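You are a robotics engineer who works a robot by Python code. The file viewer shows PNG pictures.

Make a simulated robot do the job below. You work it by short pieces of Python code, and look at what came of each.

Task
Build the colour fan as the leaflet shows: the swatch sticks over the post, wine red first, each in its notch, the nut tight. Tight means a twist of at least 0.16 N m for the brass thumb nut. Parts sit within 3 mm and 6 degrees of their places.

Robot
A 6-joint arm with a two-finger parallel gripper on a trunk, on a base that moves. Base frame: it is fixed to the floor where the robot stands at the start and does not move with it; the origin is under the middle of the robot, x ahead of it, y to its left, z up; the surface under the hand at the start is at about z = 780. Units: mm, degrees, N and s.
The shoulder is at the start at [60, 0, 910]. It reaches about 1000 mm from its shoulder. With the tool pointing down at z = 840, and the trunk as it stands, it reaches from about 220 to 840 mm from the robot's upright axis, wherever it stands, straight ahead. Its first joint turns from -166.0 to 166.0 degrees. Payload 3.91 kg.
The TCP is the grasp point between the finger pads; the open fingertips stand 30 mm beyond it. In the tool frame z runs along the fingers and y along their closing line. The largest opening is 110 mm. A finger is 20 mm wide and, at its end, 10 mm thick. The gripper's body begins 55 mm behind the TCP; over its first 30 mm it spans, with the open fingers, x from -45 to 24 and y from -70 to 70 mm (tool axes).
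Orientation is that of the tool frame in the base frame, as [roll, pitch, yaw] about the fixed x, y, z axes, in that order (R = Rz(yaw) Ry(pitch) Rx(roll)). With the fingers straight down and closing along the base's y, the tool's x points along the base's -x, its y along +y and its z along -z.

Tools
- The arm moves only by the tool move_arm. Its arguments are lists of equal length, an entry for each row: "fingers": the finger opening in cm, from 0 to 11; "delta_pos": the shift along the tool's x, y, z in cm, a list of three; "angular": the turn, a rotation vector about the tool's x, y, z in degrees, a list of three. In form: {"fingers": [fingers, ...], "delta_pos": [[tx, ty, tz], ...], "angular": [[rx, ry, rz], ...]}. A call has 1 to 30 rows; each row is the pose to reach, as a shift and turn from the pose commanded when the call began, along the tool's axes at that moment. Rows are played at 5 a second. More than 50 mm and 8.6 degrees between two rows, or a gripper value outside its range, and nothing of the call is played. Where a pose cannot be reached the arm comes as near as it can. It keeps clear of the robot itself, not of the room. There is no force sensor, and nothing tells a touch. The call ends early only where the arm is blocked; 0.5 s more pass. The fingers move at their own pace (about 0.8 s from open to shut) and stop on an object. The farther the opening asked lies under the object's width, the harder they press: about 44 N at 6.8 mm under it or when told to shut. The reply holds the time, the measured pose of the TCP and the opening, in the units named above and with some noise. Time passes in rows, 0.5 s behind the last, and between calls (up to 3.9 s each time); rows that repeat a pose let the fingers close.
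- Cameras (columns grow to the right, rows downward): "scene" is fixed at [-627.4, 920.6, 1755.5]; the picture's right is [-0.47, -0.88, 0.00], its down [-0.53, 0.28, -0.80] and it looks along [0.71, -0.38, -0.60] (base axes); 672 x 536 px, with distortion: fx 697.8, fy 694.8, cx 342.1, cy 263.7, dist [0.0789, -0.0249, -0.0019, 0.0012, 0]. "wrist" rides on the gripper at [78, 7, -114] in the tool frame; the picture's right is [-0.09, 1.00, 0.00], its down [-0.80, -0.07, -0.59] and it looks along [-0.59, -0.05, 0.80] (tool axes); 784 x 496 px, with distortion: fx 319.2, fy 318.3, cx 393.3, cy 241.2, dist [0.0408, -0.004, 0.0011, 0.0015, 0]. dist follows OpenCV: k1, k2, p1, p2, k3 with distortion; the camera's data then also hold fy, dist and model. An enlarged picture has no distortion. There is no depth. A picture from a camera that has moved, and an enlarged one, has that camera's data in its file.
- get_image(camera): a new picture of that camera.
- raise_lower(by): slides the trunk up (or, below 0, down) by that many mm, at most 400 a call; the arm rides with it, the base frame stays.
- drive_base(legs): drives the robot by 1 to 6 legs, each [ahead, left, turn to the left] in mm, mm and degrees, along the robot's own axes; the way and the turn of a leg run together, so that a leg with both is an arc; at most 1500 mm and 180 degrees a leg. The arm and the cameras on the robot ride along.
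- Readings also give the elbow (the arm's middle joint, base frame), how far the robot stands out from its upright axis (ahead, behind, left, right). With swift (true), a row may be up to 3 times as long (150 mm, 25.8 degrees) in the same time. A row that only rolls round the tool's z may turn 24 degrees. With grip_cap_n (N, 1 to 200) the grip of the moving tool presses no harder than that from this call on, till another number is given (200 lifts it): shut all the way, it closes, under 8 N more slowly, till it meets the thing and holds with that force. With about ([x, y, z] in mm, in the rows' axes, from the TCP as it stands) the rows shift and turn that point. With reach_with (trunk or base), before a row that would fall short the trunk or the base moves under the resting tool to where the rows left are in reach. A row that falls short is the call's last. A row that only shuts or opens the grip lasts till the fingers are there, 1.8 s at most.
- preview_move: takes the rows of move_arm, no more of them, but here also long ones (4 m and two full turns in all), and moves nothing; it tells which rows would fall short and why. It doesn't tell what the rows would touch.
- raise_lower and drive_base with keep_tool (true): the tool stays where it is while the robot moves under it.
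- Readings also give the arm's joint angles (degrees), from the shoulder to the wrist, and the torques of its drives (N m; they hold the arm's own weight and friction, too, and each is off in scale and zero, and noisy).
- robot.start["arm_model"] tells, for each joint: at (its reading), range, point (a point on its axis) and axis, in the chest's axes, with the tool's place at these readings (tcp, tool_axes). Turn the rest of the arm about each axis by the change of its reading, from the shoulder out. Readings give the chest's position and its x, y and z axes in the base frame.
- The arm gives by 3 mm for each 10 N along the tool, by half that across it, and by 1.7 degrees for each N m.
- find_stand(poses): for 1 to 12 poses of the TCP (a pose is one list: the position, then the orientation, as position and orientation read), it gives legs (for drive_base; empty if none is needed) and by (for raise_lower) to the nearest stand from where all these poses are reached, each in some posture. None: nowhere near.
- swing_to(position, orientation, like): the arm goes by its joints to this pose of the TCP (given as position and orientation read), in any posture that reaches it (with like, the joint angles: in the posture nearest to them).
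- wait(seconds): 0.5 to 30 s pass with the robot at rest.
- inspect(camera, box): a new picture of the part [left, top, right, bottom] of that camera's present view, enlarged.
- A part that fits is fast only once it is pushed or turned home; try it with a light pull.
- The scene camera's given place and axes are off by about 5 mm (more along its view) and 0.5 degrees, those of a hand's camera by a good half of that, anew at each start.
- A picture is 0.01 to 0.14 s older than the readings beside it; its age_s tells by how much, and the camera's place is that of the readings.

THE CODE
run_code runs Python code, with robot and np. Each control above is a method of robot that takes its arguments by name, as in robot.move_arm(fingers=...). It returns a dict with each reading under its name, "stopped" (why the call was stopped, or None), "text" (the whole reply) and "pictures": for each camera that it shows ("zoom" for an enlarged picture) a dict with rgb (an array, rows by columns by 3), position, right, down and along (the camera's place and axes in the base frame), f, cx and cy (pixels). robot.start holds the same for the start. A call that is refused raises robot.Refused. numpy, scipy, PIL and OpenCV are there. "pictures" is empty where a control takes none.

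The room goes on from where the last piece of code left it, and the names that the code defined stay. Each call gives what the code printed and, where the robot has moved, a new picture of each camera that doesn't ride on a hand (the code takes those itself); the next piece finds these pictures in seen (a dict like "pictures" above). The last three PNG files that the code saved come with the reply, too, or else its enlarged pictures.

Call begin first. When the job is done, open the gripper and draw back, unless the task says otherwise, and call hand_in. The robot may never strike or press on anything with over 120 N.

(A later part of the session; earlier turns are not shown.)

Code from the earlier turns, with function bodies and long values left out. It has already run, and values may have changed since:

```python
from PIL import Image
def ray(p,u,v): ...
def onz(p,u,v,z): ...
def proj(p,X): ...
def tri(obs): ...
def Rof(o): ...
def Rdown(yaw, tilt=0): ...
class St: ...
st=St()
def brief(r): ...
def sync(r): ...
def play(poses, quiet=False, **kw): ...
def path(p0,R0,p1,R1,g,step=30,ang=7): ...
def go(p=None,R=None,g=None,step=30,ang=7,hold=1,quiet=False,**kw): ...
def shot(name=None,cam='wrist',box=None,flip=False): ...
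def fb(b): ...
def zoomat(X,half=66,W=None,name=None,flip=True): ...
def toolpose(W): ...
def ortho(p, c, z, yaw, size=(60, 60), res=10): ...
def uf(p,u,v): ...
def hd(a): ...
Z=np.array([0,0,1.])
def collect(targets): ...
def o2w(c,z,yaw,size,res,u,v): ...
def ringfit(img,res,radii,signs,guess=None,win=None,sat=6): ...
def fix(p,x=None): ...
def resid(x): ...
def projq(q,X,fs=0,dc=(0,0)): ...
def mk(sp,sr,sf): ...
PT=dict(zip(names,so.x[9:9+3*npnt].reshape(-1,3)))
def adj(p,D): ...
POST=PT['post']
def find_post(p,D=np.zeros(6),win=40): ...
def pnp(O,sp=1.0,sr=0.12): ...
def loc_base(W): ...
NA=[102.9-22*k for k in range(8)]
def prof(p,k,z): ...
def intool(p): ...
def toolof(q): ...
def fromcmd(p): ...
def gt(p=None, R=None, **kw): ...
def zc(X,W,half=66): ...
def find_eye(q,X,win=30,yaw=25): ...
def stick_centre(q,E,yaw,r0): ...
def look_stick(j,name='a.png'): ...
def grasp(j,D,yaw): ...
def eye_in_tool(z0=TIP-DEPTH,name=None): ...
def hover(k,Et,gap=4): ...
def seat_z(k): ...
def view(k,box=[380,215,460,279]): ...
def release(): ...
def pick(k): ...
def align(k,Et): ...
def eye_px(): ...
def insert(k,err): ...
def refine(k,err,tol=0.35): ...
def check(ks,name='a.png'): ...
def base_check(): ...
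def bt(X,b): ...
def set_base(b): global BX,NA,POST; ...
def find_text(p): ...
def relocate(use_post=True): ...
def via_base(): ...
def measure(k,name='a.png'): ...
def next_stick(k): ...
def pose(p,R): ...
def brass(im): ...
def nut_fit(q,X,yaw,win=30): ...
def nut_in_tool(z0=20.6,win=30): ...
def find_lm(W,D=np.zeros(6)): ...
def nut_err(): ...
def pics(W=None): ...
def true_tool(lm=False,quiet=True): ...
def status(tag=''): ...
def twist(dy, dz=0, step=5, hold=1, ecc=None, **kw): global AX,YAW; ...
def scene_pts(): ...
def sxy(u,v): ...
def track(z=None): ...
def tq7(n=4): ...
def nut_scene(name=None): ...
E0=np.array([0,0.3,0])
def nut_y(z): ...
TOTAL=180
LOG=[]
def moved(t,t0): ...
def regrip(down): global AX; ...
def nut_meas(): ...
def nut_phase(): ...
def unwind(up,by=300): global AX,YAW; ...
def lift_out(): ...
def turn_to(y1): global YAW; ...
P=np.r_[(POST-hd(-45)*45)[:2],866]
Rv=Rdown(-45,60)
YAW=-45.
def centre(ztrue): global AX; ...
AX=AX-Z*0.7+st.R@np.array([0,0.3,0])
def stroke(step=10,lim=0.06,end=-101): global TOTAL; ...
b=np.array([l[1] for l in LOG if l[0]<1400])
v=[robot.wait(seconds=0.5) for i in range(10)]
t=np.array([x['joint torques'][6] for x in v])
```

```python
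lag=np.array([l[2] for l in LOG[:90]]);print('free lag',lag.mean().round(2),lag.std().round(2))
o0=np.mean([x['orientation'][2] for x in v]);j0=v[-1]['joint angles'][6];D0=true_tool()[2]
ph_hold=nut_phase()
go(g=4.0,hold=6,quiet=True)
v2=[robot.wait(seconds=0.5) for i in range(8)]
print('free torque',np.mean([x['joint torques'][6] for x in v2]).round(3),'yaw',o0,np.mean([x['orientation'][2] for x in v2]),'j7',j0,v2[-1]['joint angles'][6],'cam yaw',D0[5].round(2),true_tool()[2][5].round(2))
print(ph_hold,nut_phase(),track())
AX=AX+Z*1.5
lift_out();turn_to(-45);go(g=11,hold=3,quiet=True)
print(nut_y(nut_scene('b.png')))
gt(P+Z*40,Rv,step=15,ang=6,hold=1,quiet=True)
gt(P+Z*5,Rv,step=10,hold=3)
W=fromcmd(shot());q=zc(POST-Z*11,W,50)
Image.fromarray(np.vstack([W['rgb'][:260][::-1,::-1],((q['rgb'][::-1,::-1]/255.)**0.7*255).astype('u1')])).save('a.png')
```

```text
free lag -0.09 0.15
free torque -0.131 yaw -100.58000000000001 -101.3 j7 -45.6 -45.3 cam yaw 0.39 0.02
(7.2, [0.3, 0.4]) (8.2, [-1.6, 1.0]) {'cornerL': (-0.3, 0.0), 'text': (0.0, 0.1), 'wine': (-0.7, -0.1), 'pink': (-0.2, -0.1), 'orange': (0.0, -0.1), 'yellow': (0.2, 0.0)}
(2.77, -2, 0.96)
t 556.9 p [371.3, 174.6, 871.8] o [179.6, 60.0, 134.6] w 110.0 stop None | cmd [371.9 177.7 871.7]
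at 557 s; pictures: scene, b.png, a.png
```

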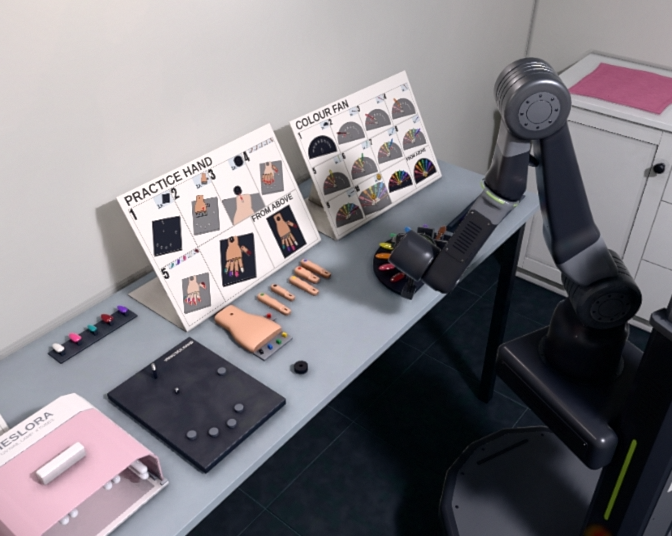

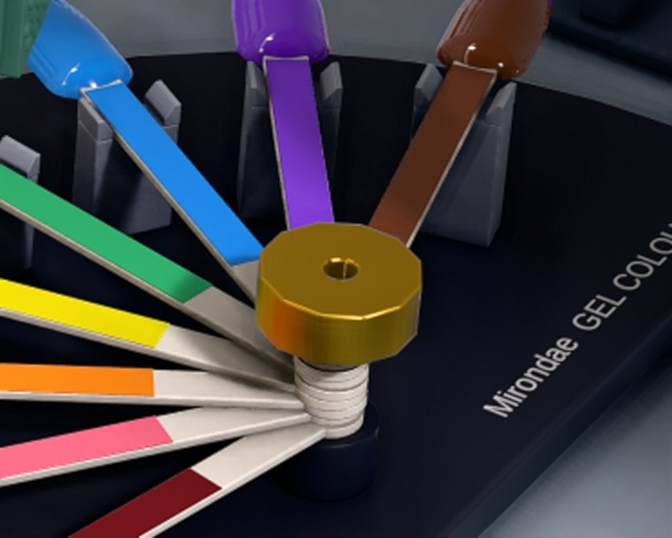

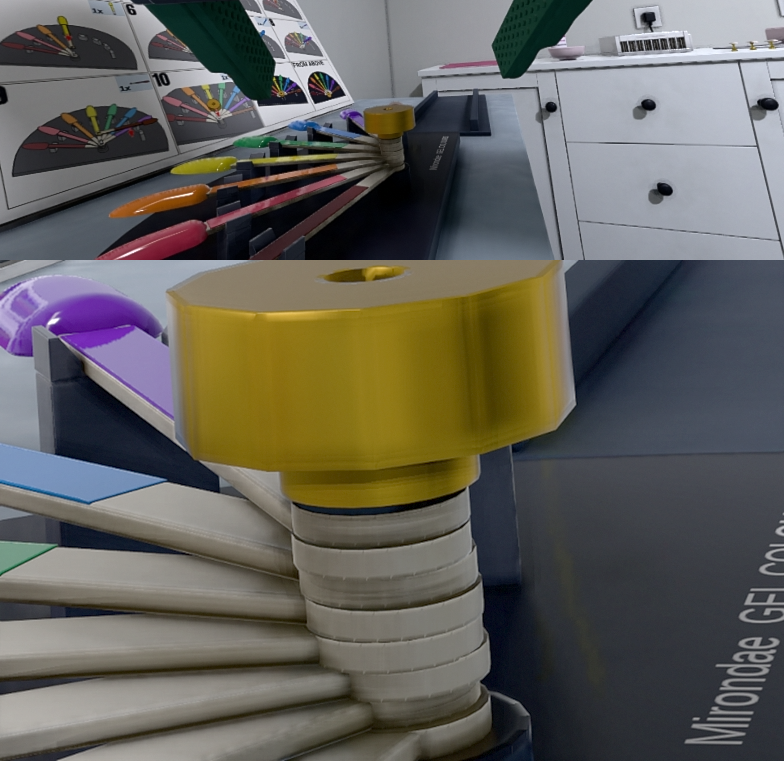

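```python
gt(P+Z*45,Rv,step=10,hold=0,quiet=True)
gt(np.r_[POST[:2],925],Rdown(-45),step=15,ang=6,hold=0,quiet=True)
gt(np.r_[(POST+hd(25)*45)[:2],905],Rdown(25),hold=3)
W=fromcmd(shot('c.png',flip=True));O=[]
for n in ('t1','t3'): O+=find_text(zc(PT[n],W))
D,rms=pnp(O,1.5,0.15);print(np.round(D,2).tolist(),len(O))
ims=[]
for k in range(8):
    zf=801.3+2.04*k;N=POST+hd(NA[k])*78;N[2]=zf
    ims.append(ortho(adj(zc(N,W,66),D),N,zf+2,NA[k],(24,40),8))
Image.fromarray(np.hstack(ims)).save('a.png')
go([380,-60,1020],Rdown(25),hold=2)
shot('b.png','scene',[365,215,477,305]);print(track(),nut_y(nut_scene()))
```

```text
t 563.5 p [444.5, 162.5, 905.9] o [-179.8, 0.6, -155.3] w 110.0 stop None | cmd [444.5 164.9 905.7]
[0.62, -0.29, -0.22, 0.01, -0.02, -0.08] 8
t 566.4 p [377.6, -61.8, 1019.3] o [-179.8, 0.5, -155.2] w 110.0 stop None | cmd [ 380.  -60. 1020.]
{'cornerL': (-0.3, 0.0), 'text': (0.0, 0.1), 'wine': (-0.3, -0.2), 'pink': (-0.2, -0.1), 'orange': (0.0, -0.1), 'yellow': (0.3, -0.0)} (2.82, -3, 0.96)
at 566 s; pictures: scene, c.png, a.png, b.png
```

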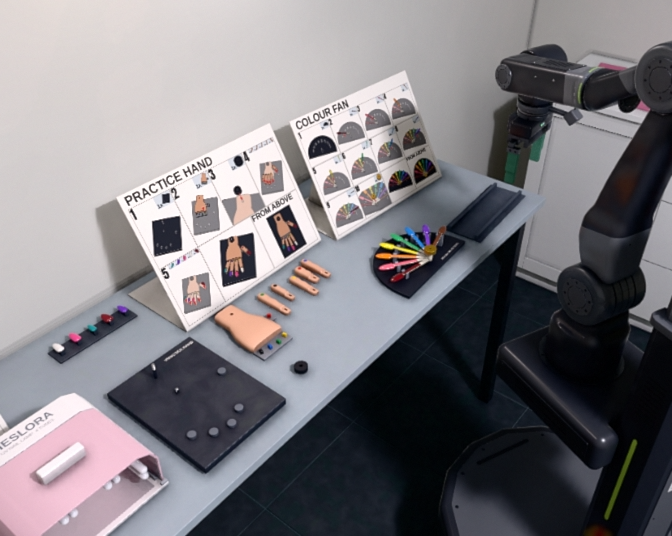

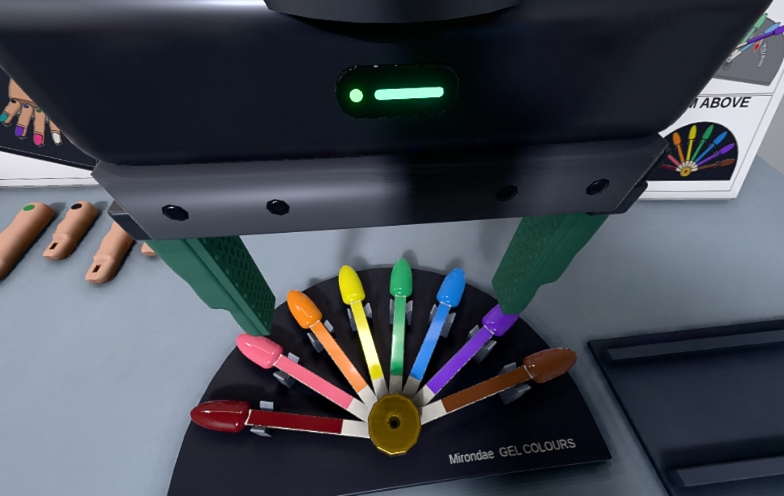

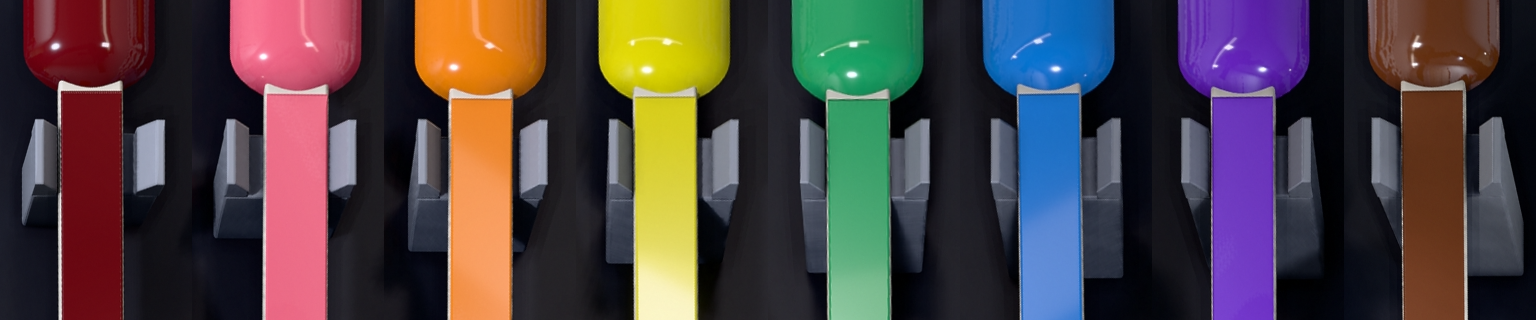

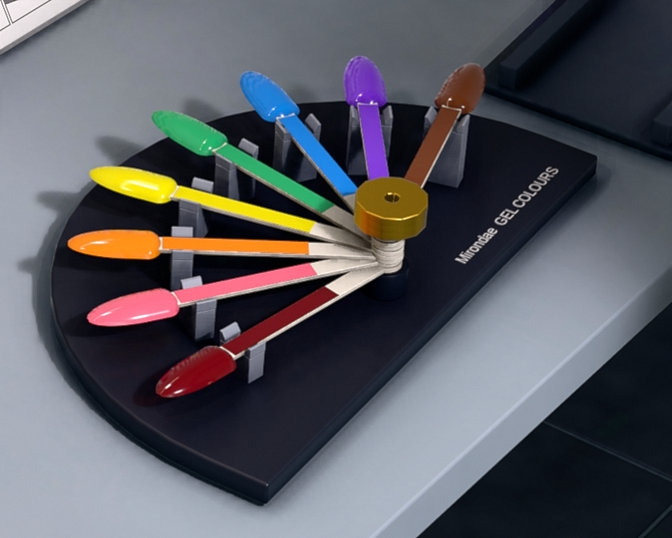

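Request:
hand_in()

```text
Handed in.
```

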